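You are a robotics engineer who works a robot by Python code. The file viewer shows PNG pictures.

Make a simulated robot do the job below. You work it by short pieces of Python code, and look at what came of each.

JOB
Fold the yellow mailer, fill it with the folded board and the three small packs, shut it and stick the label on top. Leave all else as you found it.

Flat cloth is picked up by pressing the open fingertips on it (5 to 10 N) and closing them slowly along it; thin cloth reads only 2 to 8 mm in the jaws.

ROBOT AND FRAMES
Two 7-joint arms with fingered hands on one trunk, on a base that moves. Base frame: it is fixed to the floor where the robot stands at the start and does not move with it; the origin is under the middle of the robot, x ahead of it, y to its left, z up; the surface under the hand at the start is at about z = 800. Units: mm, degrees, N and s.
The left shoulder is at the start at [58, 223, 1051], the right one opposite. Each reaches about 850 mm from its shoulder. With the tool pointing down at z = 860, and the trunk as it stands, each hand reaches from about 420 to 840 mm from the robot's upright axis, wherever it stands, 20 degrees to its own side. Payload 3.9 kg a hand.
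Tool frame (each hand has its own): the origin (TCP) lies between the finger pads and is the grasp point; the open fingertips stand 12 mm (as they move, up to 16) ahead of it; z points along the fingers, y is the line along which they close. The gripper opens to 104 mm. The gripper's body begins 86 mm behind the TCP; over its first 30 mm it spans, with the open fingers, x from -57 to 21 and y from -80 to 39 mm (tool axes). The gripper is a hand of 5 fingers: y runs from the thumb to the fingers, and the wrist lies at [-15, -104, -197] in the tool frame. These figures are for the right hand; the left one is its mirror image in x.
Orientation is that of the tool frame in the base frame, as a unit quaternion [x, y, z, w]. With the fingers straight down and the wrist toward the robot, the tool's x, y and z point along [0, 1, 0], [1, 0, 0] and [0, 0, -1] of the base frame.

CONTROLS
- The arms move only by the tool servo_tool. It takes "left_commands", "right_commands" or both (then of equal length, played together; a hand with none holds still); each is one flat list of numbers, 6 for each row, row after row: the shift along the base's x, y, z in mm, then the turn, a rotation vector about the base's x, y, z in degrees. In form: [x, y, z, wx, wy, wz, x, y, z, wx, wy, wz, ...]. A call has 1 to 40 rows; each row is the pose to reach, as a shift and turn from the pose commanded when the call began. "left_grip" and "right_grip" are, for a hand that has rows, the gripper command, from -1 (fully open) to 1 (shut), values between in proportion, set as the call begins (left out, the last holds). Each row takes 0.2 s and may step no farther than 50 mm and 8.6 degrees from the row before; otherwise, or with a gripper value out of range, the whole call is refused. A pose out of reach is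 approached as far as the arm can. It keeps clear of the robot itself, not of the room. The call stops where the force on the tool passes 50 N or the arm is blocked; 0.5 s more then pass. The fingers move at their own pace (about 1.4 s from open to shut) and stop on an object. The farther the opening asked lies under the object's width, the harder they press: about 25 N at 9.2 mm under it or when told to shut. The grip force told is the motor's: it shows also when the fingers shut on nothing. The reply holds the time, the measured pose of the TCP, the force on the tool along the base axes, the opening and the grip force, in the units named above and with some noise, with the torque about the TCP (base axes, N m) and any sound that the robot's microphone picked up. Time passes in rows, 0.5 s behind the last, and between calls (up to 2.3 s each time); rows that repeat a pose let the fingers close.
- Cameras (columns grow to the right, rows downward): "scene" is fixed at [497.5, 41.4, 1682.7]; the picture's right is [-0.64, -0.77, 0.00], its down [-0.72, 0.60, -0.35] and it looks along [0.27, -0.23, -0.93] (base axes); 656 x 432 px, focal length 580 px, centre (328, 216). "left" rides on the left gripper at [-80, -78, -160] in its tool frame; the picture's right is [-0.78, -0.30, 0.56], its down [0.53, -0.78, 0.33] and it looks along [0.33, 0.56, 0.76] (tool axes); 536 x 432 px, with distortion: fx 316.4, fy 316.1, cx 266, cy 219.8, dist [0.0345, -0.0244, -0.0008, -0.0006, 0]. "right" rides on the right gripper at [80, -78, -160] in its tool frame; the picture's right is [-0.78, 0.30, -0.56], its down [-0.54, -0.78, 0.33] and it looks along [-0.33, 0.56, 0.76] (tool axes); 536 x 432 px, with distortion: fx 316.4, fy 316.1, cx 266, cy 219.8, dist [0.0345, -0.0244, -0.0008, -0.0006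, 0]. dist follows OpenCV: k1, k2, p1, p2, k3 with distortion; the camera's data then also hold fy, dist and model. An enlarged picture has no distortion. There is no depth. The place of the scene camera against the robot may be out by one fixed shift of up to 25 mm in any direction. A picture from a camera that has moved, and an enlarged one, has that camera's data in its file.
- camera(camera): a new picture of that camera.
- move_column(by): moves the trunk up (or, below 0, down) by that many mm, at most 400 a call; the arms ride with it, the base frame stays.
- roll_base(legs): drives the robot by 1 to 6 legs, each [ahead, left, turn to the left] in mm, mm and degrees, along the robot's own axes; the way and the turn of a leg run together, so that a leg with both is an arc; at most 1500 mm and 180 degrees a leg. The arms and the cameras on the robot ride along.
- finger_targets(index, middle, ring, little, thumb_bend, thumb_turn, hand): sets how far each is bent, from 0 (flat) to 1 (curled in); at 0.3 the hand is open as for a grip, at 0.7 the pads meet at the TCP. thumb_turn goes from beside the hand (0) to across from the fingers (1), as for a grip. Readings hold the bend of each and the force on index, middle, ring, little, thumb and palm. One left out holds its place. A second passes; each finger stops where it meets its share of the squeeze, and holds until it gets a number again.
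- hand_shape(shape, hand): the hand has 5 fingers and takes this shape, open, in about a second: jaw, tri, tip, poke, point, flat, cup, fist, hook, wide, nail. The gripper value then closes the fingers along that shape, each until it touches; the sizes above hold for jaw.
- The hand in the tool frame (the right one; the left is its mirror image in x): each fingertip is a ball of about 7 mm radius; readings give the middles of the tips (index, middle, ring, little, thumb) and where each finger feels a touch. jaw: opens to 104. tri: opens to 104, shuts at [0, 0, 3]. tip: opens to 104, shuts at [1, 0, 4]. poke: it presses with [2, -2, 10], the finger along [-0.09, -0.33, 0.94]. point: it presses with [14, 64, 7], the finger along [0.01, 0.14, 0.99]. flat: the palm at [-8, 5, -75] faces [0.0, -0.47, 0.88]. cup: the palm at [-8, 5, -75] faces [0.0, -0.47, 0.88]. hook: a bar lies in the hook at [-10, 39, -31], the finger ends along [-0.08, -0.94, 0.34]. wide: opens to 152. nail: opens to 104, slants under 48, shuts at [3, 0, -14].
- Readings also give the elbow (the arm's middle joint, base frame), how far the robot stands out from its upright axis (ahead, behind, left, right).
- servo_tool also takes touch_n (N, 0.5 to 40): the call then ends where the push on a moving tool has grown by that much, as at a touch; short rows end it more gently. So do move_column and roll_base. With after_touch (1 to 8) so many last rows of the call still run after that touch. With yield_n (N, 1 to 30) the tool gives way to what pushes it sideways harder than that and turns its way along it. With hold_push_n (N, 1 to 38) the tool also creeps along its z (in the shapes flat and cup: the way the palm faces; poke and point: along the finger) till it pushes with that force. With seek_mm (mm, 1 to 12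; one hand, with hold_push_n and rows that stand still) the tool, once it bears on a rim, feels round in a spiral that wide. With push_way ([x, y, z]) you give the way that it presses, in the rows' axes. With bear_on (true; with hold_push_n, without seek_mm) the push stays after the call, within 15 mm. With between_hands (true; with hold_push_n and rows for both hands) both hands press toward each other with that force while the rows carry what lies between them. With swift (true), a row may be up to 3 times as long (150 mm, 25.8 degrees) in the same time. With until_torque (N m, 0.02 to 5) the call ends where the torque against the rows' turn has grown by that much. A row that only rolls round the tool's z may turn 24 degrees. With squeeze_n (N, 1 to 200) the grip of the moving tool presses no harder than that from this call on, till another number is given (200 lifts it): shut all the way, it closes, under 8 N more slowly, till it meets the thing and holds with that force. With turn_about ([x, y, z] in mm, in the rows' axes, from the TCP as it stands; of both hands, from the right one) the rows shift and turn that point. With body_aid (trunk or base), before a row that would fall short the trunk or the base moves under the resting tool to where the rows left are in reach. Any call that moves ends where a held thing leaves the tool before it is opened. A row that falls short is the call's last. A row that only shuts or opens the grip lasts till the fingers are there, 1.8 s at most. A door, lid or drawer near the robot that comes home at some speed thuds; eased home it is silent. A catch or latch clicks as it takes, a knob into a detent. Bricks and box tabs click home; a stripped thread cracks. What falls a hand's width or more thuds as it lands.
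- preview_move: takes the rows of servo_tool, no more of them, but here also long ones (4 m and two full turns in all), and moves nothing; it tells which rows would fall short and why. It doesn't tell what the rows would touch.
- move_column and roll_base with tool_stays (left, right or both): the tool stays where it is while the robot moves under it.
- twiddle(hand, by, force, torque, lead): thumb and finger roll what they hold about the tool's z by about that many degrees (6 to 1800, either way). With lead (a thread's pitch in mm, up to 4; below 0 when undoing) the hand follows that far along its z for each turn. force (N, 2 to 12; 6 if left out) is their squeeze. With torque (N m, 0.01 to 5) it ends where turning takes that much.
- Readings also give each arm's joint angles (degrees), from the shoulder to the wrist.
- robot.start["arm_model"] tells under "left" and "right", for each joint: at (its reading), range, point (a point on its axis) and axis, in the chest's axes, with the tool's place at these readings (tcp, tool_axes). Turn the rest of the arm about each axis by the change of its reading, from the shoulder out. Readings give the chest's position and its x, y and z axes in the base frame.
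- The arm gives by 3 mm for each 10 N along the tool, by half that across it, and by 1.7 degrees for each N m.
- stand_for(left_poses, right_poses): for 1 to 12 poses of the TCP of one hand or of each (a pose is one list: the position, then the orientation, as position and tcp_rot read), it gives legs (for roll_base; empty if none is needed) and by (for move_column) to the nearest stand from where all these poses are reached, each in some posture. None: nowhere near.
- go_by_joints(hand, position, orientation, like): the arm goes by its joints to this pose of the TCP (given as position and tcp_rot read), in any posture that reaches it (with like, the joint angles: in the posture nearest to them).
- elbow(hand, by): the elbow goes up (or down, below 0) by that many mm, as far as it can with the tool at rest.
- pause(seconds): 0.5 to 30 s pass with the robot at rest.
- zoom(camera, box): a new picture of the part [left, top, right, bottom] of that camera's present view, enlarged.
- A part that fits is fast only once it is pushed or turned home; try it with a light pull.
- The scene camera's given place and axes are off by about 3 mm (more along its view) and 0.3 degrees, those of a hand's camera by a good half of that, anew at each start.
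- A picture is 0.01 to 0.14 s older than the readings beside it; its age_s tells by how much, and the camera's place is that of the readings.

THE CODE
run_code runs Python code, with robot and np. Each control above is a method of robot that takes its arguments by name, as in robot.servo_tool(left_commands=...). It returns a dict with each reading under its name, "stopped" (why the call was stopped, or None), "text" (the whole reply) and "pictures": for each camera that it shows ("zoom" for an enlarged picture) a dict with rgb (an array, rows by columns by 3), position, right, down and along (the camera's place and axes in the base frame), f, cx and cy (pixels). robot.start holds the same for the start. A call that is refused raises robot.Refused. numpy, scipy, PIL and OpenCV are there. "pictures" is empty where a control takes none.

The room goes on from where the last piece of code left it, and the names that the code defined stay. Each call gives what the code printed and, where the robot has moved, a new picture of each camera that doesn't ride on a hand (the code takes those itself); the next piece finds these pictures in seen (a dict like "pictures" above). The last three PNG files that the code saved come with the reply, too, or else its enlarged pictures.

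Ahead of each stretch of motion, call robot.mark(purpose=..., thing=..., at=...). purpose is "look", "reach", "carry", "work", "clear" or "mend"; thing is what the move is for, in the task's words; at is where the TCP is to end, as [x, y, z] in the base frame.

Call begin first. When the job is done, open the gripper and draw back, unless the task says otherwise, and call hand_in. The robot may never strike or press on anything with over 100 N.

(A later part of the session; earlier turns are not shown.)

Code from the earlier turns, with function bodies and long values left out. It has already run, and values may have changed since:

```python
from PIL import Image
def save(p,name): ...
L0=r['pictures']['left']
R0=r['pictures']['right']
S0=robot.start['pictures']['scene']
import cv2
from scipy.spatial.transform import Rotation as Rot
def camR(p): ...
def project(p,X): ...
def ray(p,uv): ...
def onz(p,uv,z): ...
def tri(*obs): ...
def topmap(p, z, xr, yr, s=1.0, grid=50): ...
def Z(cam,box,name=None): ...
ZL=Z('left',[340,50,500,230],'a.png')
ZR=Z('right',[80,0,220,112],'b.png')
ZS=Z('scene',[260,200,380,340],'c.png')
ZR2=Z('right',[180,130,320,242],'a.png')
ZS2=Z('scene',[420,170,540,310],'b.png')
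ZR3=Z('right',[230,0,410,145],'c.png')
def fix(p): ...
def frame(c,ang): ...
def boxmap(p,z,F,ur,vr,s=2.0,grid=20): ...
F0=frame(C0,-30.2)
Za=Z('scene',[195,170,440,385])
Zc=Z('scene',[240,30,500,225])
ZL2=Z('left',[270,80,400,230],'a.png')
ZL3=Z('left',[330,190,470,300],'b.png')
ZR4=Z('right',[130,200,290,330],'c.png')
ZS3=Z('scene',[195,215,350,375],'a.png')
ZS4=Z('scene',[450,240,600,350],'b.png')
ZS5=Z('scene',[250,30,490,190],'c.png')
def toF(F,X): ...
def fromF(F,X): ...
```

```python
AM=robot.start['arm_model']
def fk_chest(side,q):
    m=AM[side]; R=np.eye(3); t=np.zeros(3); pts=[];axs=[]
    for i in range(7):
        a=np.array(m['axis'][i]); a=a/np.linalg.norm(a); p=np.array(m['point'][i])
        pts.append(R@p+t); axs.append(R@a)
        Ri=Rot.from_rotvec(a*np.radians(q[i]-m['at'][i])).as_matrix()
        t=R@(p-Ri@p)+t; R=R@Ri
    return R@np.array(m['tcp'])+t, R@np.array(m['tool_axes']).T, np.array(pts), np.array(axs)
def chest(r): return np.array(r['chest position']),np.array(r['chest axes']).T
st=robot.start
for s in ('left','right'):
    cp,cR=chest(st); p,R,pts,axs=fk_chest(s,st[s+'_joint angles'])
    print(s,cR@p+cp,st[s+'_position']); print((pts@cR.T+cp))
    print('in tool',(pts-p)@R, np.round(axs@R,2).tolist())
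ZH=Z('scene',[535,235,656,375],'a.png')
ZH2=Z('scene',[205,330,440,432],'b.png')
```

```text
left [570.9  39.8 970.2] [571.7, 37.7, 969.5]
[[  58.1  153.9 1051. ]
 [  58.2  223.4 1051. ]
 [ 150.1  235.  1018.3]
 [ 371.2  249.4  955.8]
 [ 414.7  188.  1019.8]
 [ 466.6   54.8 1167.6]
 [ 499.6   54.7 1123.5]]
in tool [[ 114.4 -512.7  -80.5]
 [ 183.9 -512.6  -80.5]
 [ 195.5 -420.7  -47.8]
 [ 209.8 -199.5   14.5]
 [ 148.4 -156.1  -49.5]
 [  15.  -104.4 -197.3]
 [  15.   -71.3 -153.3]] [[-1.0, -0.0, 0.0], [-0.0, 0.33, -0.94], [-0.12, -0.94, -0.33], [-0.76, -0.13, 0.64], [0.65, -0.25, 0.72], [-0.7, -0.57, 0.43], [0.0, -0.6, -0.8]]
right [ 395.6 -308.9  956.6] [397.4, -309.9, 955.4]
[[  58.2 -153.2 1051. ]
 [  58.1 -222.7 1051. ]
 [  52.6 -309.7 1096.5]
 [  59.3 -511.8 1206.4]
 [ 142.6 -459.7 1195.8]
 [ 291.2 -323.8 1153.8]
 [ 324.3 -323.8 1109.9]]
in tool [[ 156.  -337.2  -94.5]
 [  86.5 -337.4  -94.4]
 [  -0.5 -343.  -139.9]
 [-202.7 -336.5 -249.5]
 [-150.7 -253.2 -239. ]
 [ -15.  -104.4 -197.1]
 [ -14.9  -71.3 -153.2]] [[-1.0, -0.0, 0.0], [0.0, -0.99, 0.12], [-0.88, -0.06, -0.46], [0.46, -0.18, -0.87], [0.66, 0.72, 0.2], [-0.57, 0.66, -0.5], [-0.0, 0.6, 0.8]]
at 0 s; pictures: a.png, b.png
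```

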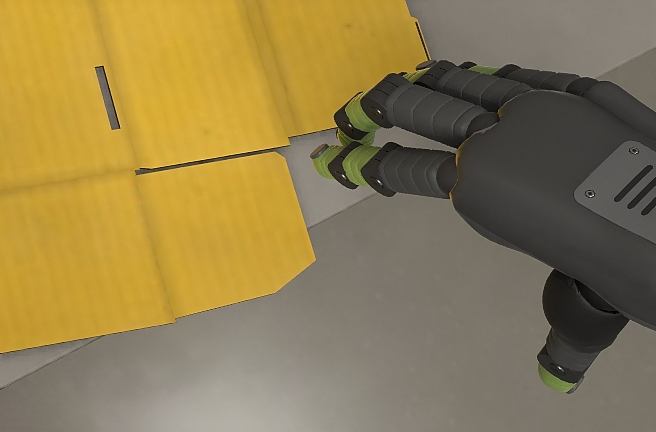

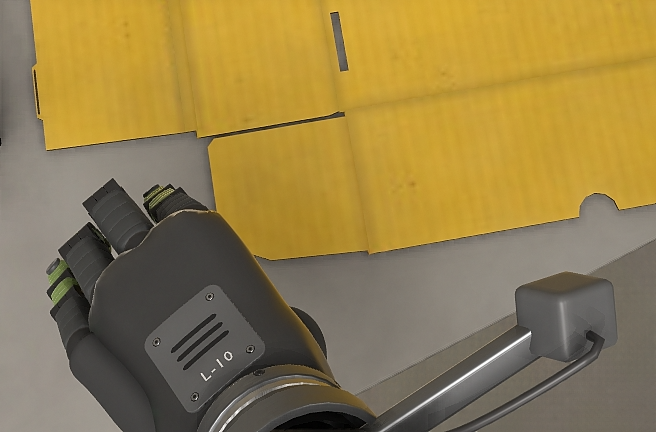

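```python
Za_=fix(Z('scene',[535,245,615,310]));Zb_=Z('right',[250,165,350,245]);Zc_=Z('right',[185,335,285,415])
pR=np.array(st['right_position']);RR=Rot.from_quat(st['right_tcp_rot']).as_matrix()
def tool(X,p=pR,R=RR): return (X-p)@R
for n,a,b in [('DIP',(180,315),(133,158)),('PIP',(264,325),(224,120))]:
    X,e=tri((Za_,a),(Zb_,b));print(n,tool(X),e)
def onplane(p,uv,P0,n):
    o,d=ray(p,uv);return o+d*((P0-o)@n)/(d@n)
for n,uv,x in [('nail',(140,259),6),('nailtip',(124,272),6),('MCP',(440,315),6),('midPIP',(262,178),-3),('midDIP',(200,210),-3)]:
    print(n,tool(onplane(Za_,uv,pR+RR[:,0]*x,RR[:,0])))
tips=np.array(st['right_fingertips'])@RR.T+pR
print(project(Za_,tips),project(Zb_,tips),project(Zc_,tips))
ZHf=fix(ZH)
for n,uv,x in [('thumbtip',(560,376),0),('thumbnail',(577,385),0),('thumbIP',(556,352),0),('thumbMCP',(575,320),0),('thumbbase',(585,285),0)]:
    print(n,tool(onplane(ZHf,uv,pR+RR[:,0]*x,RR[:,0])))
X,e=tri((ZHf,(577,385)),(Zc_,(160,340)));print(tool(X),e)
X,e=tri((ZHf,(543,358)),(Zc_,(222,150)));print(tool(X),e)
```

```text
DIP [ 17.2  49.9 -13.9] [0.5, 0.5]
PIP [ 18.8  40.7 -38.2] [0.1, 0.1]
nail [ 6.  60.9  6.7]
nailtip [ 6.  60.7 16.1]
MCP [  6.   24.5 -63.9]
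midPIP [ -3.   59.2 -35.6]
midDIP [-3.  60.9 -8.2]
[[156.9 266. ]
 [211.1 207.1]
 [280.5 151.2]
 [377.6  80.4]
 [656.6 722.7]] [[ 134.2  212.4]
 [ 230.4  275. ]
 [ 339.2  332.4]
 [ 515.4  356.4]
 [-157.4 1172.1]] [[ 482.3 -698.3]
 [ 578.9 -635.5]
 [ 688.  -577.9]
 [ 864.8 -553.8]
 [ 189.8  264.6]]
thumbtip [ -0.  -63.2   8. ]
thumbnail [ -0.  -68.6   2.8]
thumbIP [ -0.  -53.4  -4.9]
thumbMCP [ -0.  -43.6 -36. ]
thumbbase [ -0.  -32.4 -61.7]
[  4.3 -66.6  -5.9] [0.2, 0.2]
[  6.6 -51.   -8. ] [0.5, 0.5]
at 0 s; pictures: 031_zoom.png, 032_zoom.png, 033_zoom.png
```

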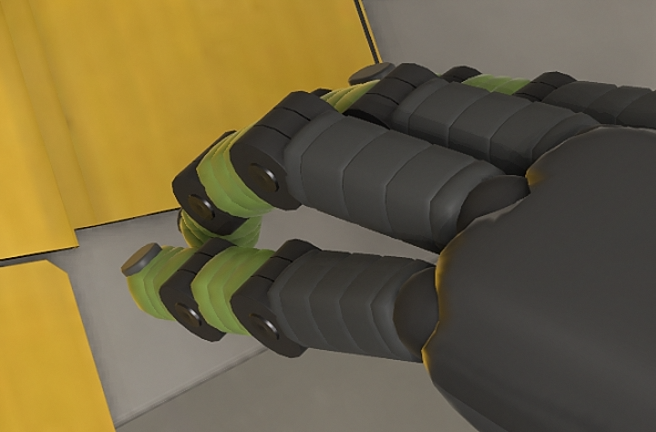

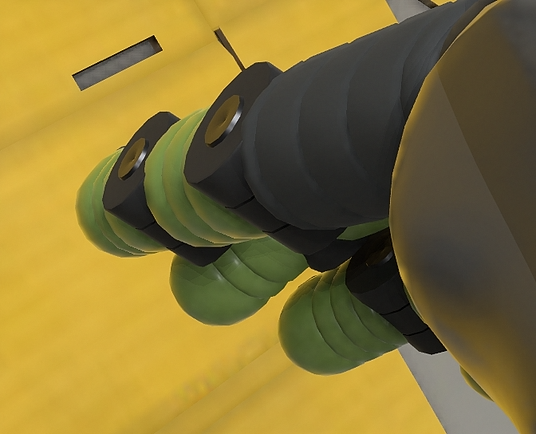

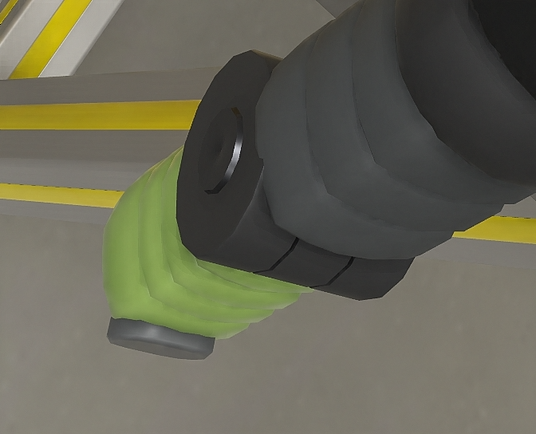

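```python
Image.fromarray(topmap(R0,0,(-200,1200),(-900,900),0.6,grid=100)).save('a.png')
Image.fromarray(topmap(L0,0,(-200,1200),(-900,900),0.6,grid=100)).save('b.png')
Z('left',[100,300,260,432],'c.png')
print([m for m in dir(robot) if not m.startswith('_')])
```

```text
['Refused', 'start']
at 0 s; pictures: a.png, b.png, c.png
```

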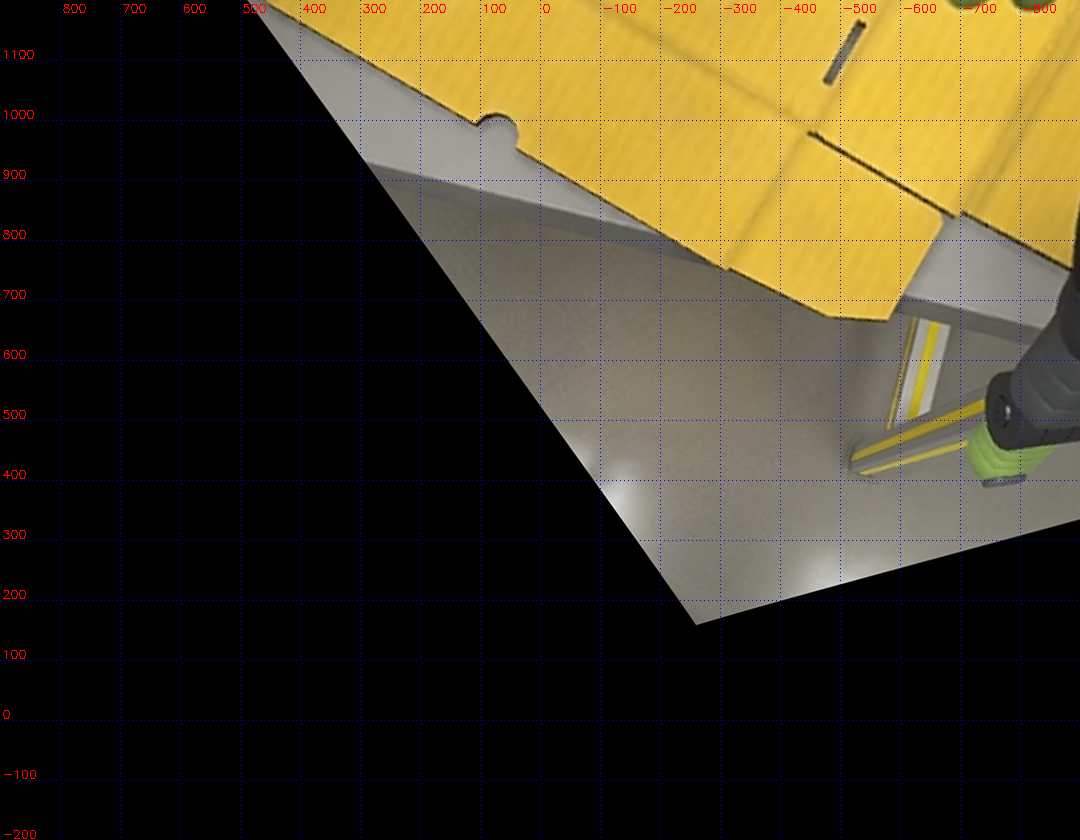

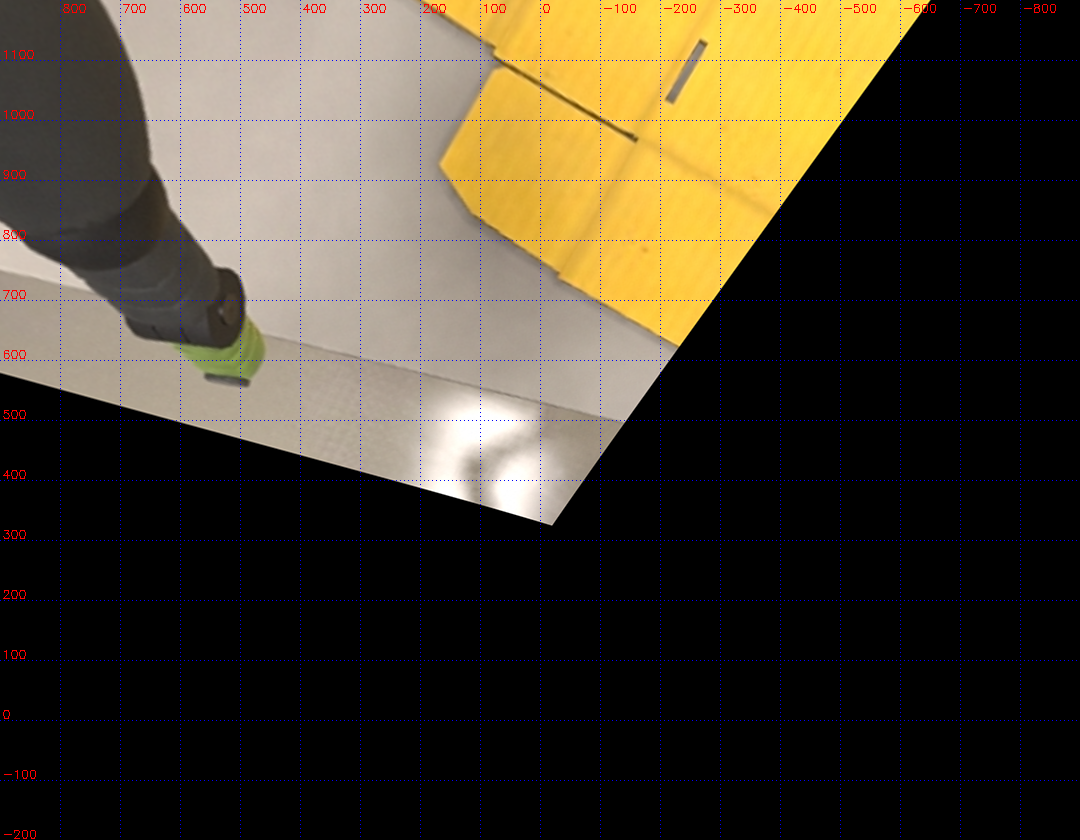

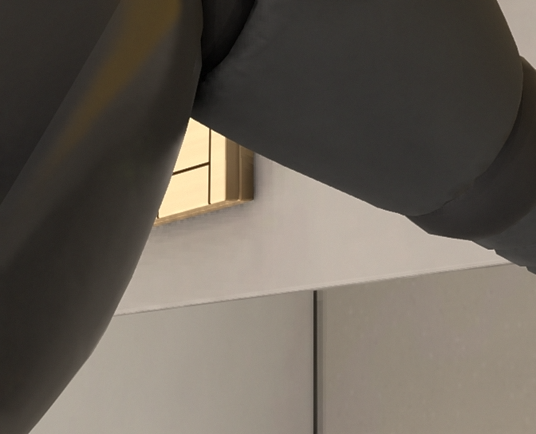

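```python
ZT=806.3
pts=[onz(L0,uv,ZT) for uv in [(130,396),(200,388),(360,369),(450,355),(530,343)]]
pts+=[onz(fix(ZS4),uv,ZT) for uv in [(400,272),(486,228),(130,409),(92,431)]]
P=np.array(pts);print(P)
FT=frame((0,0),-13.9);print(toF(FT,P))
Image.fromarray(boxmap(L0,ZT,FT,(440,560),(-100,500),1.8,grid=20)).save('a.png')
Image.fromarray(boxmap(R0,ZT,FT,(440,560),(-520,80),1.8,grid=20)).save('b.png')
Image.fromarray(boxmap(S0,ZT,FT,(400,1150),(-550,650),0.9,grid=50)).save('c.png')
```

```text
[[ 606.6  390.9  806.3]
 [ 572.5  259.2  806.3]
 [ 522.3   60.7  806.3]
 [ 506.   -15.3  806.3]
 [ 493.8  -69.2  806.3]
 [ 427.1 -335.9  806.3]
 [ 417.5 -374.2  806.3]
 [ 456.7 -219.3  806.3]
 [ 460.1 -202.5  806.3]]
[[ 494.9  525.1  806.3]
 [ 493.5  389.1  806.3]
 [ 492.5  184.4  806.3]
 [ 494.9  106.7  806.3]
 [ 496.    51.4  806.3]
 [ 495.3 -223.5  806.3]
 [ 495.2 -263.   806.3]
 [ 496.  -103.1  806.3]
 [ 495.3  -86.1  806.3]]
at 0 s; pictures: a.png, b.png, c.png
```

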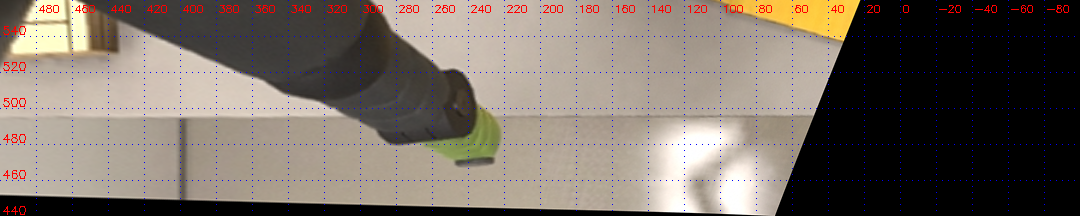

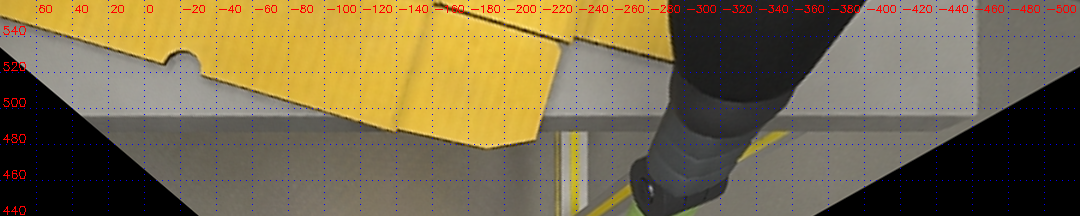

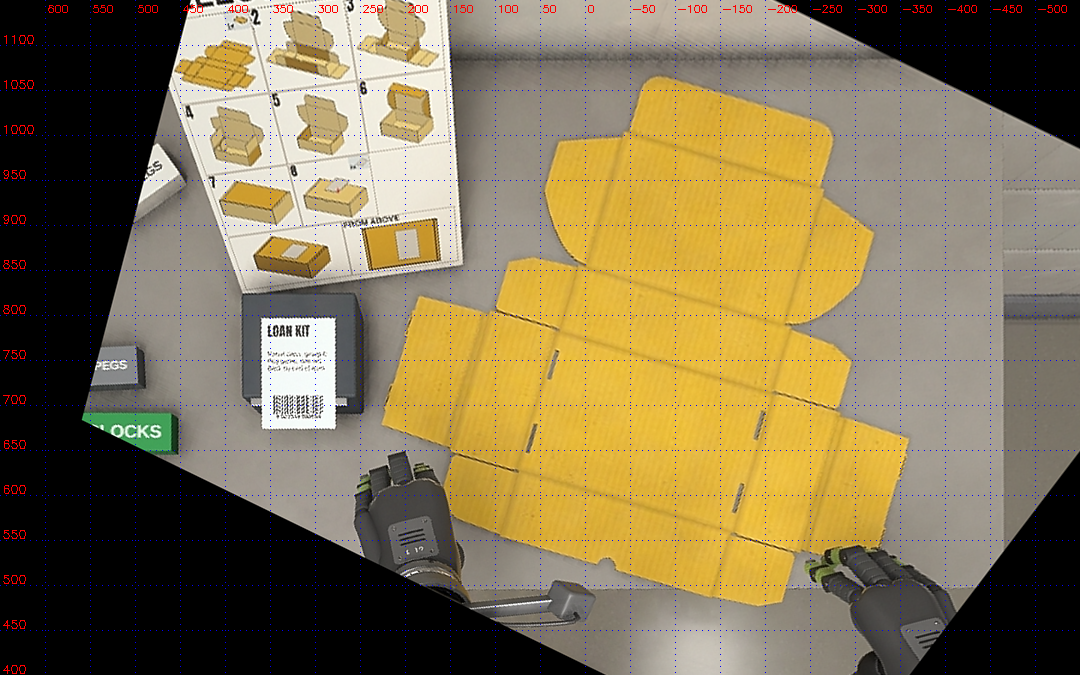

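```python
from scipy.spatial.transform import Slerp
from scipy.interpolate import PchipInterpolator
from scipy.optimize import least_squares
RDEF=np.array([[0,1,0],[1,0,0],[0,0,-1.]]).T
def ori(yaw=0,pitch=0,roll=0,F=FT):
    return F[1]@Rot.from_euler('ZYX',[yaw,pitch,roll],degrees=True).as_matrix()@RDEF
def pose(p,yaw=0,pitch=0,roll=0,pt=(0,0,0),F=FT):
    R=ori(yaw,pitch,roll,F); return fromF(F,p)-R@np.asarray(pt,float),R
def ypr(R,F=FT): return Rot.from_matrix(F[1].T@R@RDEF.T).as_euler('ZYX',degrees=True)
last={'r':robot.start}
CMD={}
def meas(s,r=None):
    r=r or last['r']; return np.array(r[s+'_position'],float),Rot.from_quat(r[s+'_tcp_rot']).as_matrix()
def sync(*ss):
    for s in (ss or ('left','right')): CMD[s]=meas(s)
sync()
def show(r=None,F=None,hands=('left','right')):
    r=r or last['r']; F=F or FT
    print('t',r['time'],'stopped:',r['stopped'])
    for s in hands:
        p,R=meas(s,r)
        print(s,toF(F,p),'ypr',ypr(R,F),'F',np.array(r[s+'_ft_force'])@F[1],'w',r[s+'_width'],r[s+'_shape'],'ff',r[s+'_finger forces'],'q',np.round(r[s+'_joint angles']).astype(int).tolist())
    for l in r['text'].split('\n'):
        if any(k in l.lower() for k in ('sound','click','thud','crack','touch','mean','short','heard')): print('  >',l)
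def tipsW(s,F=None,r=None):
    r=r or last['r']; p,R=meas(s,r); X=np.array(r[s+'_fingertips'])@R.T+p
    return toF(F or FT,X)
def sample(ways,n,tk=None,ease=True):
    # smooth path through poses; returns n poses (without the first)
    P=np.array([w[0] for w in ways]); Rs=Rot.from_matrix([w[1] for w in ways])
    if tk is None: tk=knots([ways])
    t=np.linspace(0,1,n+1)[1:]
    if ease: t=0.35*t+0.65*(t*t*(3-2*t))
    t=np.clip(t*tk[-1],0,tk[-1])
    pp=PchipInterpolator(tk,P)(t) if len(ways)>2 else P[0]+np.outer(t/tk[-1],P[1]-P[0])
    return list(zip(pp,Slerp(tk,Rs)(t).as_matrix()))
def knots(wl):
    d=[max(max(np.linalg.norm(w[i+1][0]-w[i][0]),5.0*np.degrees(Rot.from_matrix(w[i+1][1]@w[i][1].T).magnitude()),1e-3) for w in wl) for i in range(len(wl[0])-1)]
    return np.concatenate([[0],np.cumsum(d)])
def rows(s,ps):
    p0,R0=CMD[s]; out=[]
    for p,R in ps: out+=list(p-p0)+list(np.degrees(Rot.from_matrix(R@R0.T).as_rotvec()))
    return [round(float(x),3) for x in out]
def steps_ok(s,ps,v):
    ps=[CMD[s]]+ps
    return all(np.linalg.norm(b[0]-a[0])<=v and np.degrees(Rot.from_matrix(b[1]@a[1].T).magnitude())<=min(8.3,max(v/5.0,3)) for a,b in zip(ps,ps[1:]))
def plan(left=None,right=None,v=40,ease=True,hold=0):
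    W={s:[CMD[s]]+list(w) for s,w in (('left',left),('right',right)) if w is not None}
    same=len(set(len(w) for w in W.values()))==1
    tk=knots(list(W.values())) if same else None
    for n in range(1,400):
        PS={s:sample(w,n,tk,ease) for s,w in W.items()}
        if all(steps_ok(s,ps,v) for s,ps in PS.items()): break
    return {s:ps+[ps[-1]]*hold for s,ps in PS.items()}
def run(PS,quiet=False,**kw):
    n=len(next(iter(PS.values()))); k=int(np.ceil(n/40)); m=int(np.ceil(n/k))
    for i in range(0,n,m):
        a={s+'_commands':rows(s,ps[i:i+m]) for s,ps in PS.items()}
        r=robot.servo_tool(**a,**kw); last['r']=r
        for s,ps in PS.items():
            CMD[s]=ps[i:i+m][-1]
            if r['stopped'] or 'hold_push_n' in kw or 'yield_n' in kw: CMD[s]=meas(s)
        if r['stopped']: break
    if not quiet: show(r,hands=tuple(PS))
    return r
def go(left=None,right=None,v=40,ease=True,hold=0,**kw): return run(plan(left,right,v,ease,hold),**kw)
def prev(PS):
    n=len(next(iter(PS.values()))); idx=np.unique(np.linspace(0,n-1,min(n,40)).round().astype(int))
    r=robot.preview_move(**{s+'_commands':rows(s,[ps[i] for i in idx]) for s,ps in PS.items()}); print(n,'rows:',r['text'][:900]); return r
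def call(name,**kw):
    r=getattr(robot,name)(**kw); last['r']=r; return r
def mark(purpose,thing,p): robot.mark(purpose=purpose,thing=thing,at=[round(float(x),1) for x in (p[0] if isinstance(p,tuple) else p)])
def ik(side,P,cp,cR,q0=None,tries=12,seed=0):
    rg=np.array(AM[side]['range']); rs=np.random.RandomState(seed); sols=[]
    pt=cR.T@(P[0]-cp); Rt=cR.T@P[1]; mid=rg.mean(1); half=(rg[:,1]-rg[:,0])/2
    def f(q):
        p,R,_,_=fk_chest(side,q); return np.concatenate([(p-pt),200*Rot.from_matrix(R@Rt.T).as_rotvec(),1.0*((q-mid)/half)**3])
    for i in range(tries):
        q=np.array(q0,float) if (i==0 and q0 is not None) else mid+half*rs.uniform(-.8,.8,7)
        s=least_squares(f,np.clip(q,rg[:,0]+.01,rg[:,1]-.01),bounds=(rg[:,0],rg[:,1]),max_nfev=60)
        e=np.linalg.norm(s.fun[:6]); el=cR@fk_chest(side,s.x)[2][3]+cp
        sols.append((round(e,1),np.round(s.x).astype(int).tolist(),toF(FT,el).round().tolist()))
    return sols
def stand(u,v,h=0,dz=0):
    cp,cR=chest(robot.start); Rz=Rot.from_euler('z',-13.9+h,degrees=True).as_matrix()
    return Rz@cp+fromF(FT,(u,v,dz)),Rz@cR
cs=stand(90,-90)
for n,s,P in [('drag0','right',pose((669,-66,821),-16)),('drag1','right',pose((550,-70,821),0)),('hook','right',pose((840,-205,812),-20)),('hold','left',pose((540,-40,821),-25,-15))]:
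    print(n,sorted(ik(s,P,*cs,q0=robot.start[s+'_joint angles'],tries=5))[:3])
```

```text
drag0 [(np.float64(0.0), [117, 3, -119, 85, 72, -70, 105], [464.0, -311.0, 1139.0]), (np.float64(0.1), [64, -4, -47, 85, 4, -107, 60], [420.0, -274.0, 871.0]), (np.float64(109.8), [-66, 147, 68, 110, 56, -56, 104], [426.0, -476.0, 1115.0])]
drag1 [(np.float64(0.0), [39, -13, -37, 114, -17, -115, 29], [317.0, -227.0, 783.0]), (np.float64(70.5), [-66, 147, 69, 125, 53, -62, 103], [426.0, -475.0, 1115.0]), (np.float64(70.5), [-66, 147, 69, 125, 53, -62, 103], [426.0, -475.0, 1115.0])]
hook [(np.float64(0.0), [85, 4, -57, 41, 27, -74, 52], [468.0, -319.0, 977.0]), (np.float64(42.4), [116, -23, 147, 54, 58, 25, 172], [446.0, -195.0, 1123.0]), (np.float64(42.4), [116, -23, 147, 54, 58, 25, 172], [446.0, -195.0, 1123.0])]
hold [(np.float64(0.0), [55, 35, -57, 134, 23, -83, 50], [352.0, 309.0, 863.0]), (np.float64(0.0), [72, 41, -76, 134, 26, -76, 65], [380.0, 336.0, 937.0]), (np.float64(0.1), [110, 38, -116, 134, 25, -63, 94], [414.0, 322.0, 1089.0])]
at 0 s; pictures: none, as the robot has not moved
```

```python
def basepose(r=None):
    x,y,h=(r or last['r'])['robot x, y, heading']; return np.array([x,y,0.]),Rot.from_euler('z',h,degrees=True).as_matrix()
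def rel(P,u,v,h=0):
    bp,bR=basepose(); sR=Rot.from_euler('z',-13.9+h,degrees=True).as_matrix(); sp=fromF(FT,(u,v,0))
    return bR@sR.T@(P[0]-sp)+bp,bR@sR.T@P[1]
S=(70,-90)
r=prev(plan(left=[rel(pose((669,-40,860),-45),*S),rel(pose((669,-40,821),-45),*S),rel(pose((550,-50,821),-30),*S),rel(pose((540,-50,821),-15,-15),*S)]))
print([k for k in r])
r=prev(plan(right=[rel(pose((800,-230,900),-20),*S),rel(pose((835,-205,805),-20,5),*S),rel(pose((780,-205,960),-20,-20),*S),rel(pose((630,-205,1030),-20,-40),*S),rel(pose((490,-205,980),-20,-40),*S)]))
```

```text
22 rows: every row is in reach
left fingertips at the last pose, as now bent (base frame): [[523.0, 21.0, 834.0], [528.0, 37.0, 833.0], [533.0, 53.0, 837.0], [529.0, 70.0, 855.0], [415.0, 56.0, 804.0]]
['stopped', 'text', 'every row is in reach', 'left fingertips at the last pose, as now bent (base frame)', 'pictures']
42 rows: right hand would fall short: row 13, 14, 15, 16, 17, 18, 19, 20, 21, 22, 23, 24, 25, 26, 27, 28, 29, 30, 31, 32, 33, 34, 35, 36, 37, 38, 39, 40 (row 13: joint 1, 2 at its end (1 is at the shoulder); short by 18.0 mm and 1.0 degrees; the last pose is in reach with the trunk moved by 50.0 mm; with body_aid the robot looks for a place from which the rows are in reach)
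right fingertips at the last pose, as now bent (base frame): [[465.0, -125.0, 1016.0], [460.0, -141.0, 1016.0], [452.0, -156.0, 1019.0], [434.0, -165.0, 1032.0], [378.0, -100.0, 941.0]]
at 0 s; pictures: scene
```

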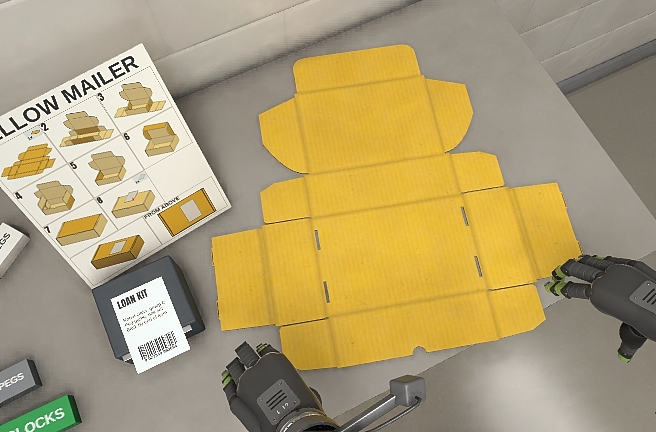

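```python
AX={s:np.array([np.array(a)/np.linalg.norm(a) for a in AM[s]['axis']]) for s in AM}
PT={s:np.array(AM[s]['point']) for s in AM}; RG={s:np.array(AM[s]['range']) for s in AM}
def rodr(a,t):
    K=np.array([[0,-a[2],a[1]],[a[2],0,-a[0]],[-a[1],a[0],0]]); return np.eye(3)+np.sin(t)*K+(1-np.cos(t))*K@K
def fkc(s,q):
    R=np.eye(3);t=np.zeros(3);pts=np.zeros((7,3));axs=np.zeros((7,3));d=np.radians(np.asarray(q)-AM[s]['at'])
    for i in range(7):
        pts[i]=R@PT[s][i]+t;axs[i]=R@AX[s][i];Ri=rodr(AX[s][i],d[i]);t=R@(PT[s][i]-Ri@PT[s][i])+t;R=R@Ri
    return R@np.array(AM[s]['tcp'])+t,R@np.array(AM[s]['tool_axes']).T,pts,axs
def ik6(s,pt,Rt,q,fixj=2,it=40):
    q=np.array(q,float);idx=[i for i in range(7) if i!=fixj]
    for k in range(it):
        p,R,pts,axs=fkc(s,q);E=Rt@R.T;w=np.array([E[2,1]-E[1,2],E[0,2]-E[2,0],E[1,0]-E[0,1]])/2
        n=np.linalg.norm(w);ang=np.arctan2(n,(np.trace(E)-1)/2)
        e=np.concatenate([pt-p,200*w*(ang/n if n>1e-9 else 1)])
        if np.linalg.norm(e)<0.5:return q,True
        J=np.vstack([np.cross(axs,p-pts).T,200*axs.T])[:,idx]
        dq=np.linalg.solve(J.T@J+100*np.eye(len(idx)),J.T@e);dq*=min(1,0.5/max(np.abs(dq).max(),1e-9))
        q[idx]+=np.degrees(dq);q[3]=max(q[3],5)
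    return q,False
def margin(s,q): return float(np.min(np.minimum(q-RG[s][:,0],RG[s][:,1]-q)))
def family(s,P,cs=None,step=15):
    cp,cR=cs or chest(last['r']);pt=cR.T@(P[0]-cp);Rt=cR.T@P[1];out=[]
    for q3 in np.arange(-135,1,step):
        for seed in ([70-q3*0.2,20,q3,90,20,-80,50],):
            q,ok=ik6(s,pt,Rt,seed)
            if ok:
                q=(q+180)%360-180
                q2=q.copy();q2[4]=(q2[4]+360)%360-180;q2[5]*=-1;q2[6]=(q2[6]+360)%360-180
                if q[5]>0: q=q2
                out.append((round(margin(s,q)),np.round(q).astype(int).tolist(),np.round(toF(FT,cR@fkc(s,q)[2][3]+cp)).astype(int).tolist()))
    return out
def fam(n,s,P,cs=None):
    f=family(s,P,cs); ok=[x for x in f if x[0]>=0]
    print(n,s,'q3 ok:',[x[1][2] for x in ok],'best',max(f) if f else None)
cs=stand(70,-90)
for n,s,P in [('drag0','left',pose((669,-40,821),-45)),('drag1','left',pose((550,-50,821),-30)),('hold','left',pose((540,-50,821),-15,-15)),
   ('hook','right',pose((835,-205,805),-20,5)),('mid','right',pose((780,-205,960),-20,-20)),('top','right',pose((630,-205,1030),-20,-40)),('over','right',pose((490,-205,980),-20,-40))]:
    fam(n,s,P,cs)
```

```text
drag0 left q3 ok: [-135, -120, -105, -90, -75, -60, -45, -30, -15, 0] best (54, [96, 31, -90, 86, 78, -52, 14], [420, 283, 1031])
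drag1 left q3 ok: [-135, -120, -105, -90, -75, -60, -45, -30, -15] best (26, [120, 30, -120, 118, 58, -47, 74], [405, 284, 1143])
hold left q3 ok: [-135, -120, -105, -90, -75, -60, -45, -30] best (15, [114, 29, -120, 129, 29, -70, 107], [417, 276, 1117])
hook right q3 ok: [] best None
mid right q3 ok: [-135, -120, -105, -90, -75, -60, -45, -30, -15, 0] best (40, [116, 19, -105, 77, 50, -75, 87], [433, -401, 1134])
top right q3 ok: [-135, -120, -105, -90, -45, -30] best (21, [140, 21, -120, 120, 46, -94, 119], [373, -416, 1243])
over right q3 ok: [-120, -45] best (0, [145, 10, -120, 144, 60, -109, 148], [365, -353, 1275])
at 0 s; pictures: none, as the robot has not moved
```

```python
cs=stand(55,-70,13.9)
P_touch=pose((-35,30,820),-15,F=F0)
F1=frame(fromF(FT,(550,-70,0)),-13.9)
P_end=pose((-35,30,820),-15,F=F1)
for n,s,P in [('drag0','left',P_touch),('drag1','left',P_end),('hook','right',pose((835,-205,805),-20,5)),('top','right',pose((630,-205,1030),20,-20)),('over','right',pose((490,-205,980),50,-10))]:
    fam(n,s,P,cs)
mark('reach','yellow mailer',P_touch)
tgt=fromF(FT,(55,-70,0));print(tgt)
r=call('roll_base',legs=[[round(tgt[0]),round(tgt[1]),0]]);sync();show();print(r['text'])
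```

```text
drag0 left q3 ok: [-135, -120, -105, -90, -75, -60, -45, -30, -15] best (32, [95, 9, -90, 76, 70, -55, 28], [366, 270, 1027])
drag1 left q3 ok: [-135, -120, -105, -90, -75, -60, -45] best (34, [108, 12, -105, 110, 56, -64, 81], [357, 288, 1095])
hook right q3 ok: [-135, -120, -105, -90, -75, -60, -45, -30, -15, 0] best (47, [96, 29, -90, 49, 61, -68, 60], [486, -339, 1031])
top right q3 ok: [-135, -120, -105, -90, -75, -60, -45, -30, -15, 0] best (22, [148, 68, -120, 122, 68, -56, 56], [332, -538, 1147])
over right q3 ok: [-135, -120, -105, -90, -75, -60, -45, -30, -15, 0] best (8, [153, 85, -120, 136, 96, -58, 18], [277, -579, 1081])
[ 36.6 -81.2   0. ]
t 1.8 stopped: None
left [601.3 104.4 968.9] ypr [13.7  0.1  0.1] F [-1.   0.7  0.3] w 103.5 jaw ff [0.0, 0.0, 0.0, 0.0, 0.1, 0.0] q [80, 7, -40, 95, 28, -115, 46]
right [ 514.  -276.2  956.4] ypr [13.7  0.2  0.2] F [-0.4 -0.2 -0.1] w 103.5 jaw ff [0.0, 0.0, 0.1, 0.0, 0.0, 0.0] q [16, 118, 4, 136, 88, -53, 56]
time: 1.8
left_position: [608.8, -43.1, 968.9]
left_tcp_rot: [0.708, 0.706, 0.0, -0.001]
left_ft_force: [-0.8, 0.9, 0.3]
left_ft_torque: [-0.03, -0.02, -0.01]
left_width: 103.5
left_grip_force: 0.1
left_shape: jaw
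left_bend: [0.3, 0.3, 0.3, 0.3, 0.3, 0.97]
left_finger forces: [0.0, 0.0, 0.0, 0.0, 0.1, 0.0]
left_fingertips: [[-5.4, 57.6, 3.0], [11.6, 58.8, 3.8], [28.3, 60.2, -0.5], [43.6, 56.5, -19.1], [0.3, -60.1, 2.0]]
left_joint angles: [80.0, 6.8, -40.2, 94.7, 28.4, -115.1, 45.7]
left_elbow: [408.5, 169.1, 956.0]
right_position: [432.6, -391.6, 956.4]
right_tcp_rot: [0.708, 0.706, 0.0, -0.002]
right_ft_force: [-0.4, -0.1, -0.1]
right_ft_torque: [0.02, 0.01, 0.01]
right_width: 103.5
right_grip_force: 0.0
right_shape: jaw
right_bend: [0.3, 0.3, 0.3, 0.3, 0.3, 0.97]
right_finger forces: [0.0, 0.0, 0.1, 0.0, 0.0, 0.0]
right_fingertips: [[5.9, 58.1, 3.8], [-11.0, 59.3, 4.1], [-27.4, 58.5, -0.5], [-42.5, 57.1, -19.1], [-0.1, -59.3, 2.9]]
right_joint angles: [16.5, 117.9, 4.5, 136.0, 87.5, -53.3, 55.5]
right_elbow: [95.9, -593.5, 1208.1]
trunk travel left (down, up): [-175.0, 216.0]
robot x, y, heading: [37.5, -82.3, -0.1]
stands out: [647.0, 424.0, 316.0, 593.0]
chest position: [56.3, -83.7, 1056.3]
chest axes: [[0.9858, -0.0015, -0.1677], [0.0017, 1.0, 0.001], [0.1677, -0.0012, 0.9858]]
at 2 s; pictures: scene
```

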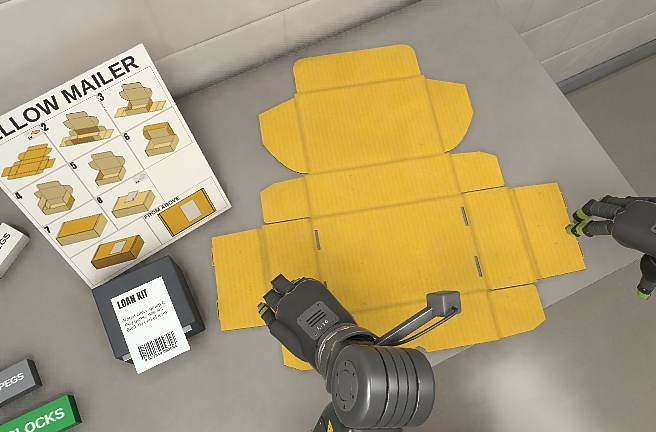

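```python
def cam(c,name=None):
    p=robot.camera(camera=c)['pictures'][c]
    if name: save(p,name)
    return p
L1=cam('left','a.png')
mark('reach','yellow mailer',P_touch)
PS=plan(left=[pose((-30,45,880),-8,F=F0),pose((-35,30,830),-15,F=F0)],v=40)
prev(PS)
run(PS)
r=go(left=[pose((-35,30,812),-15,F=F0)],v=3,ease=False,touch_n=4)
print(r['text']);print(tipsW('left',F0))
```

```text
8 rows: every row is in reach
left fingertips at the last pose, as now bent (base frame): [[654.0, -227.0, 829.0], [667.0, -215.0, 828.0], [679.0, -204.0, 832.0], [688.0, -191.0, 851.0], [576.0, -140.0, 829.0]]
t 4.7 stopped: None
left [643.9 -28.4 831. ] ypr [-31.4   0.3  -0. ] F [-0.5  0.5  0. ] w 103.5 jaw ff [0.0, 0.0, 0.0, 0.0, 0.0, 0.1] q [77, 4, -60, 78, 50, -75, 16]
t 6.2 stopped: None
left [642.3 -27.4 814.2] ypr [-31.4   0.1   0.1] F [-0.1  0.8  1. ] w 103.4 jaw ff [0.1, 1.7, 0.0, 0.0, 0.1, 0.0] q [76, 4, -60, 77, 49, -73, 16]
  > left_touch: [-, [8.8, 62.9, 12.2], -, -, -]
time: 6.2
left_position: [616.9, -180.9, 814.2]
left_tcp_rot: [0.925, 0.38, 0.001, -0.001]
left_ft_force: [0.1, 0.8, 1.0]
left_ft_torque: [-0.06, -0.09, 0.02]
left_width: 103.4
left_grip_force: 0.0
left_shape: jaw
left_bend: [0.3, 0.3, 0.3, 0.3, 0.3, 0.97]
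left_finger forces: [0.1, 1.7, 0.0, 0.0, 0.1, 0.0]
left_fingertips: [[-5.4, 57.6, 3.0], [11.6, 58.8, 3.8], [28.3, 60.2, -0.5], [43.6, 56.5, -19.1], [0.3, -60.1, 2.0]]
left_touch: [-, [8.8, 62.9, 12.2], -, -, -]
left_joint angles: [75.6, 4.5, -60.4, 77.3, 48.9, -73.2, 15.7]
left_elbow: [399.6, 151.3, 926.3]
right_position: [434.2, -393.5, 954.5]
right_tcp_rot: [0.708, 0.706, 0.0, -0.002]
right_ft_force: [1.0, 0.7, 1.1]
right_ft_torque: [-0.03, 0.01, 0.0]
right_width: 103.5
right_grip_force: 0.1
right_shape: jaw
right_bend: [0.3, 0.3, 0.3, 0.3, 0.3, 0.97]
right_finger forces: [0.1, 0.0, 0.0, 0.0, 0.0, 0.1]
right_fingertips: [[5.9, 58.1, 3.8], [-11.0, 59.3, 4.1], [-27.4, 58.5, -0.5], [-42.5, 57.1, -19.1], [-0.1, -59.3, 2.9]]
right_joint angles: [16.6, 117.9, 4.4, 136.0, 87.6, -53.4, 55.3]
right_elbow: [96.1, -592.6, 1204.1]
left joints allow a turn about the tool's z of: [70.0, -100.0]
trunk travel left (down, up): [-175.0, 216.0]
robot x, y, heading: [37.5, -82.3, -0.1]
stands out: [662.0, 424.0, 304.0, 594.0]
chest position: [57.1, -82.8, 1056.7]
chest axes: [[0.9857, -0.0014, -0.1687], [0.0017, 1.0, 0.0018], [0.1687, -0.0021, 0.9857]]
[[ 17.7   9.5 811.1]
 [ 23.3  25.6 810.4]
 [ 29.   41.4 814.7]
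 [ 29.4  57.  833.4]
 [-94.5  45.7 812.3]]
at 6 s; pictures: scene, a.png
```

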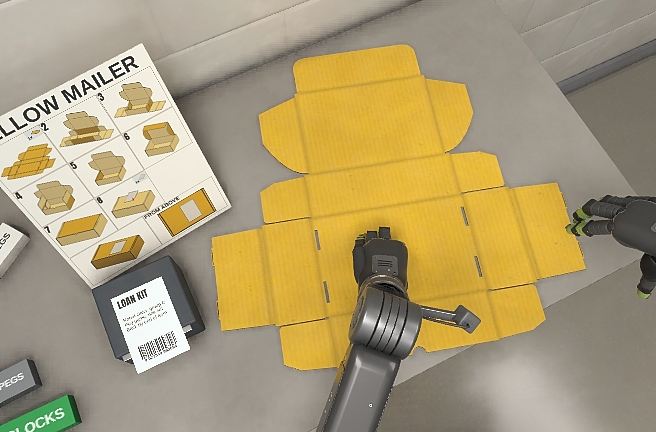

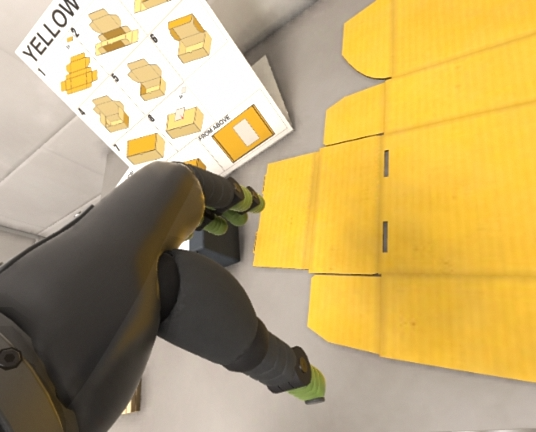

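```python
L2=cam('left','a.png'); R2=cam('right','b.png')
for z in (803,809):
    Image.fromarray(np.hstack([boxmap(L2,z,F0,(-120,200),(0,320),1.6),boxmap(L0,z,F0,(-120,200),(0,320),1.6)])).save('c%d.png'%z)
Image.fromarray(np.vstack([np.array(Image.open('c803.png')),np.array(Image.open('c809.png'))])).save('c.png')
Image.open('a.png').save('a2.png');Image.open('b.png').save('b2.png');Image.open('c.png').save('c2.png')
```

```text
at 6 s; pictures: a2.png, b2.png, c2.png
```

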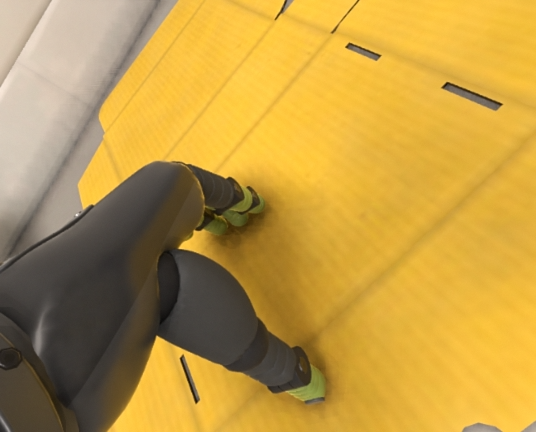

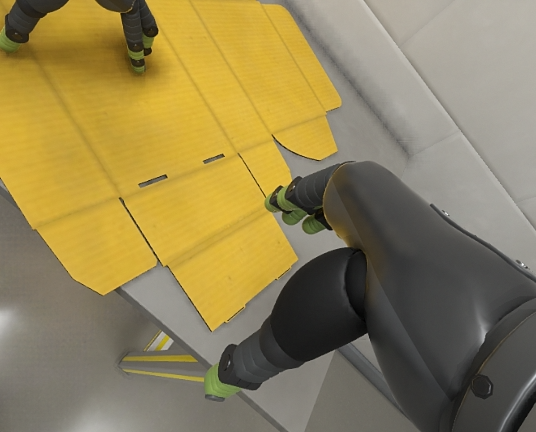

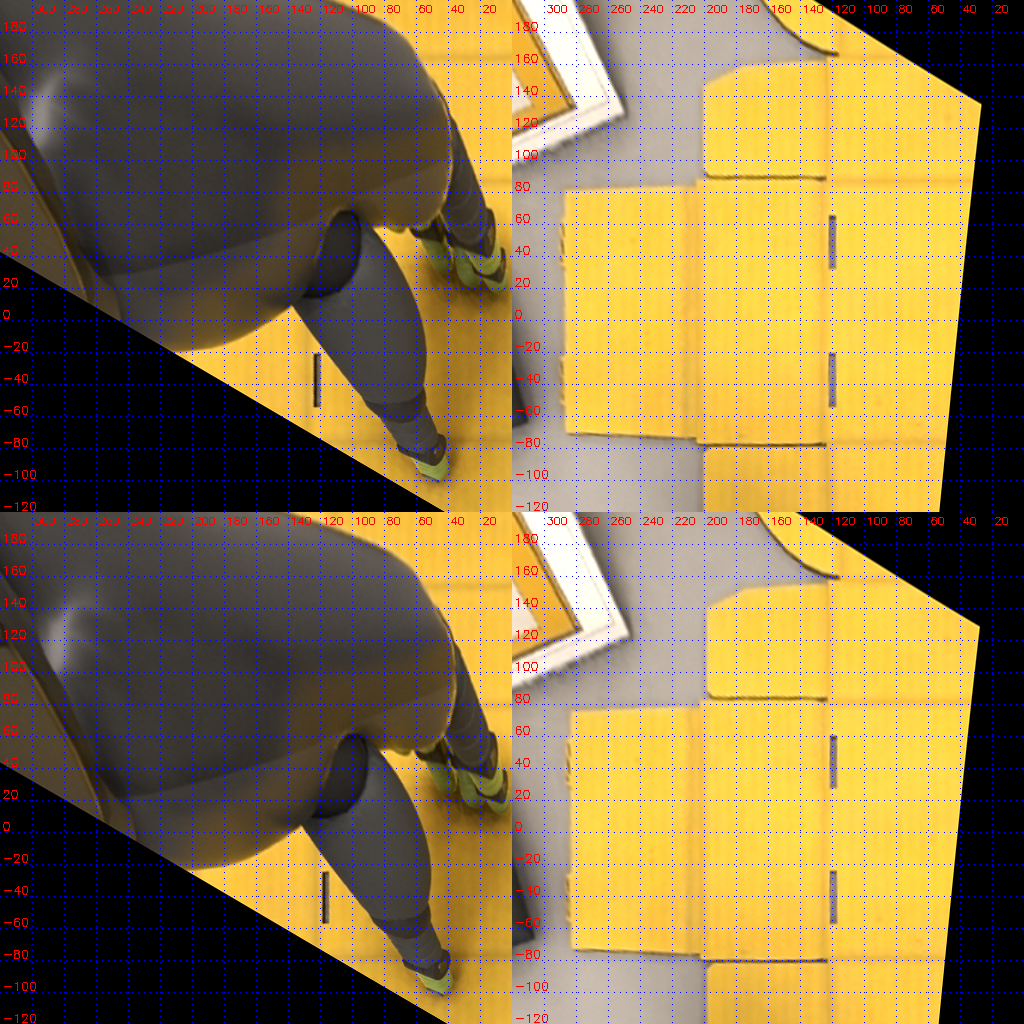

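```python
def centroid(p,uv,rad):
    im=np.asarray(p['rgb']).astype(float); x0,y0=int(uv[0]-rad),int(uv[1]-rad)
    x0=max(x0,0);y0=max(y0,0);w=im[y0:int(uv[1]+rad),x0:int(uv[0]+rad)]
    ch=w[...,0]-w[...,2]; hi=np.median(ch); a=np.clip((hi-ch)/hi,0,1)
    n,lab=cv2.connectedComponents((a>0.45).astype(np.uint8)); best=None
    for i in range(1,n):
        yy,xx=np.nonzero(lab==i); d=np.hypot(xx.mean()+x0-uv[0],yy.mean()+y0-uv[1])
        if len(xx)>8 and (best is None or d<best[0]): best=(d,i)
    m=cv2.dilate((lab==best[1]).astype(np.uint8),np.ones((3,3)))*a; yy,xx=np.mgrid[:m.shape[0],:m.shape[1]]
    return np.array([(xx*m).sum()/m.sum()+x0,(yy*m).sum()/m.sum()+y0])
OBS=[]
def add(c,p,k,uv,rad): 
    q=centroid(p,uv,rad); OBS.append((c,p,k,q)); print(c,k,q)
add('left',ZL,'a',(307,111),45);add('left',ZL,'b',(315,280),45)
add('right',ZR,'a',(383,100),55);add('right',ZR,'b',(159,102),65);add('right',ZR2,'c',(351,179),40);add('right',ZR2,'d',(180,264),50)
add('scene',ZS,'a',(320,124),40);add('scene',ZS,'b',(348,284),40);add('scene',ZS2,'c',(280,143),40);add('scene',ZS2,'d',(322,298),40)
add('left',L1,'a',(386,163),18);add('left',L1,'b',(385,237),20)
add('left',L2,'c',(363,51),22);add('left',L2,'d',(472,96),36);add('left',L2,'b',(190,379),28)
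add('right',R2,'c',(213,159),16);add('right',R2,'d',(153,181),20)
for c,p,k,uv in [('left',ZL2,'e',(178,92)),('scene',ZS3,'e',(164,61)),('left',ZL2,'f',(146,378)),('scene',ZS3,'f',(190,312)),('left',ZL3,'g',(416,353)),('scene',ZS3,'g',(502,413)),
   ('right',ZR4,'h',(231,329)),('scene',ZS4,'h',(409,311)),('right',ZR4,'i',(49,145)),('scene',ZS4,'i',(231,390)),('right',ZR3,'j',(203,80)),('scene',ZS5,'j',(124,172)),('right',ZR3,'k',(387,387)),('scene',ZS5,'k',(473,122))]:
    OBS.append((c,p,k,np.array(uv,float)))
keys=sorted(set(o[2] for o in OBS))
def corr(p,x):
    q=dict(p); R=camR(p); R2_=Rot.from_rotvec(np.radians(x[3:6])).as_matrix()@R
    q['position']=np.asarray(p['position'],float)+x[:3]@R; q['right'],q['down'],q['along']=R2_; return q
def res(x,zp):
    cx={'left':x[:6],'right':x[6:12],'scene':x[12:18]}; X=dict(zip(keys,x[18:].reshape(-1,3))); out=[]
    for c,p,k,uv in OBS:
        o,d=ray(corr(p,cx[c]),uv); out+=list(np.cross(X[k]-o,d)/0.7)
    for c in ('left','right'): out+=list(cx[c][:3]/2.0)+list(cx[c][3:]/0.2)
    out+=list(cx['scene'][:3]/15)+list(cx['scene'][3:]/0.3)
    out+=[(X[k][2]-zp)/(0.7 if k in 'abcd' else 1.5) for k in keys]
    return np.array(out)
X0=[]
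for k in keys:
    c,p,_,uv=[o for o in OBS if o[2]==k][0]; X0.append(onz(p,uv,805))
for zp in (809,806,803):
    s=least_squares(res,np.concatenate([np.zeros(18),np.ravel(X0)]),args=(zp,)); print(zp,round(s.cost,1),np.round(s.x[:18],2).tolist())
print(toF(F0,s.x[18:].reshape(-1,3)))
```

```text
left a [307.3 111.4]
left b [314.1 280.2]
right a [382.5  99.9]
right b [157.5 102.2]
right c [350.6 179.3]
right d [179.8 263.6]
scene a [319.8 123.6]
scene b [347.8 284.3]
scene c [280.  142.8]
scene d [322.2 298. ]
left a [385.8 163.3]
left b [384.7 236.6]
left c [363.2  51.4]
left d [471.9  96. ]
left b [189.6 379.3]
right c [213.1 158.5]
right d [152.4 180.8]
809 23.4 [-2.09, -0.65, -2.18, 0.03, 0.11, -0.01, 1.39, -1.69, -1.54, 0.01, -0.12, 0.01, 8.28, -6.23, 3.64, -0.14, 0.08, 0.02]
806 20.5 [-1.07, -0.28, -0.47, 0.03, 0.11, -0.0, 1.13, -0.88, -0.59, 0.06, -0.09, 0.04, 7.53, -6.2, 3.65, -0.15, 0.06, 0.03]
803 19.9 [-0.04, 0.08, 1.24, 0.03, 0.11, 0.01, 0.88, -0.08, 0.35, 0.12, -0.06, 0.07, 6.77, -6.16, 3.66, -0.15, 0.04, 0.05]
[[  48.3  122.2  803.3]
 [ -37.8  122.1  803.3]
 [  48.2 -119.8  802.8]
 [ -37.7 -119.9  802.9]
 [  80.3  287.7  802.8]
 [ -70.2  287.6  802.3]
 [-153.4  125.1  802.7]
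 [-134.6 -199.1  803.6]
 [-152.4 -123.3  803.5]
 [ 323.5  118.   803.1]
 [ 323.2 -115.4  802.4]]
at 6 s; pictures: none, as the robot has not moved
```

```python
CAL={'left':s.x[:6].copy(),'right':s.x[6:12].copy(),'scene':s.x[12:18].copy()}
XS=dict(zip(keys,s.x[18:].reshape(-1,3)))
def whichcam(p):
    return 'scene' if np.linalg.norm(np.asarray(p['position'])-[497.5,41.4,1682.7])<1 else p['cam']
def fix(p):
    if p.get('fixed'): return p
    q=corr(p,CAL[whichcam(p)]); q['fixed']=True; return q
for p in (L0,L1,L2,ZL,ZL2,ZL3): p['cam']='left'
for p in (R0,R2,ZR,ZR2,ZR3,ZR4): p['cam']='right'
def cam(c,name=None):
    p=robot.camera(camera=c)['pictures'][c]; p['cam']=c
    if name: save(p,name)
    return fix(p)
def Z(c,box,name=None):
    p=robot.zoom(camera=c,box=[int(b) for b in box])['pictures']['zoom']; p['cam']=c
    if name: save(p,name)
    return fix(p)
zt=802.9;ZT=800.0
C0=np.mean([XS[k] for k in 'abcd'],0); d=XS['a']+XS['b']-XS['c']-XS['d']; ang=np.degrees(np.arctan2(d[1],d[0]))-90
F0=frame(C0,ang);print(toF(FT,C0),ang)
pts=[onz(fix(L0),uv,ZT) for uv in [(130,396),(360,369),(450,355),(530,343)]]+[onz(fix(ZS4),uv,ZT) for uv in [(400,272),(486,228),(130,409),(92,431)]]
print(toF(FT,np.array(pts)))
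Image.fromarray(boxmap(Za,zt,F0,(-170,170),(-20,320),3)).save('a.png')
Image.fromarray(boxmap(Zc,zt,F0,(60,420),(-220,220),2.5)).save('c.png')
```

```text
[674.4 -66.6 803.1] -30.188997497416892
[[ 495.1  534.9  800. ]
 [ 493.   187.5  800. ]
 [ 495.5  108.4  800. ]
 [ 496.7   52.2  800. ]
 [ 498.  -226.5  800. ]
 [ 498.  -266.6  800. ]
 [ 498.6 -104.4  800. ]
 [ 497.8  -87.1  800. ]]
at 6 s; pictures: a.png, c.png
```

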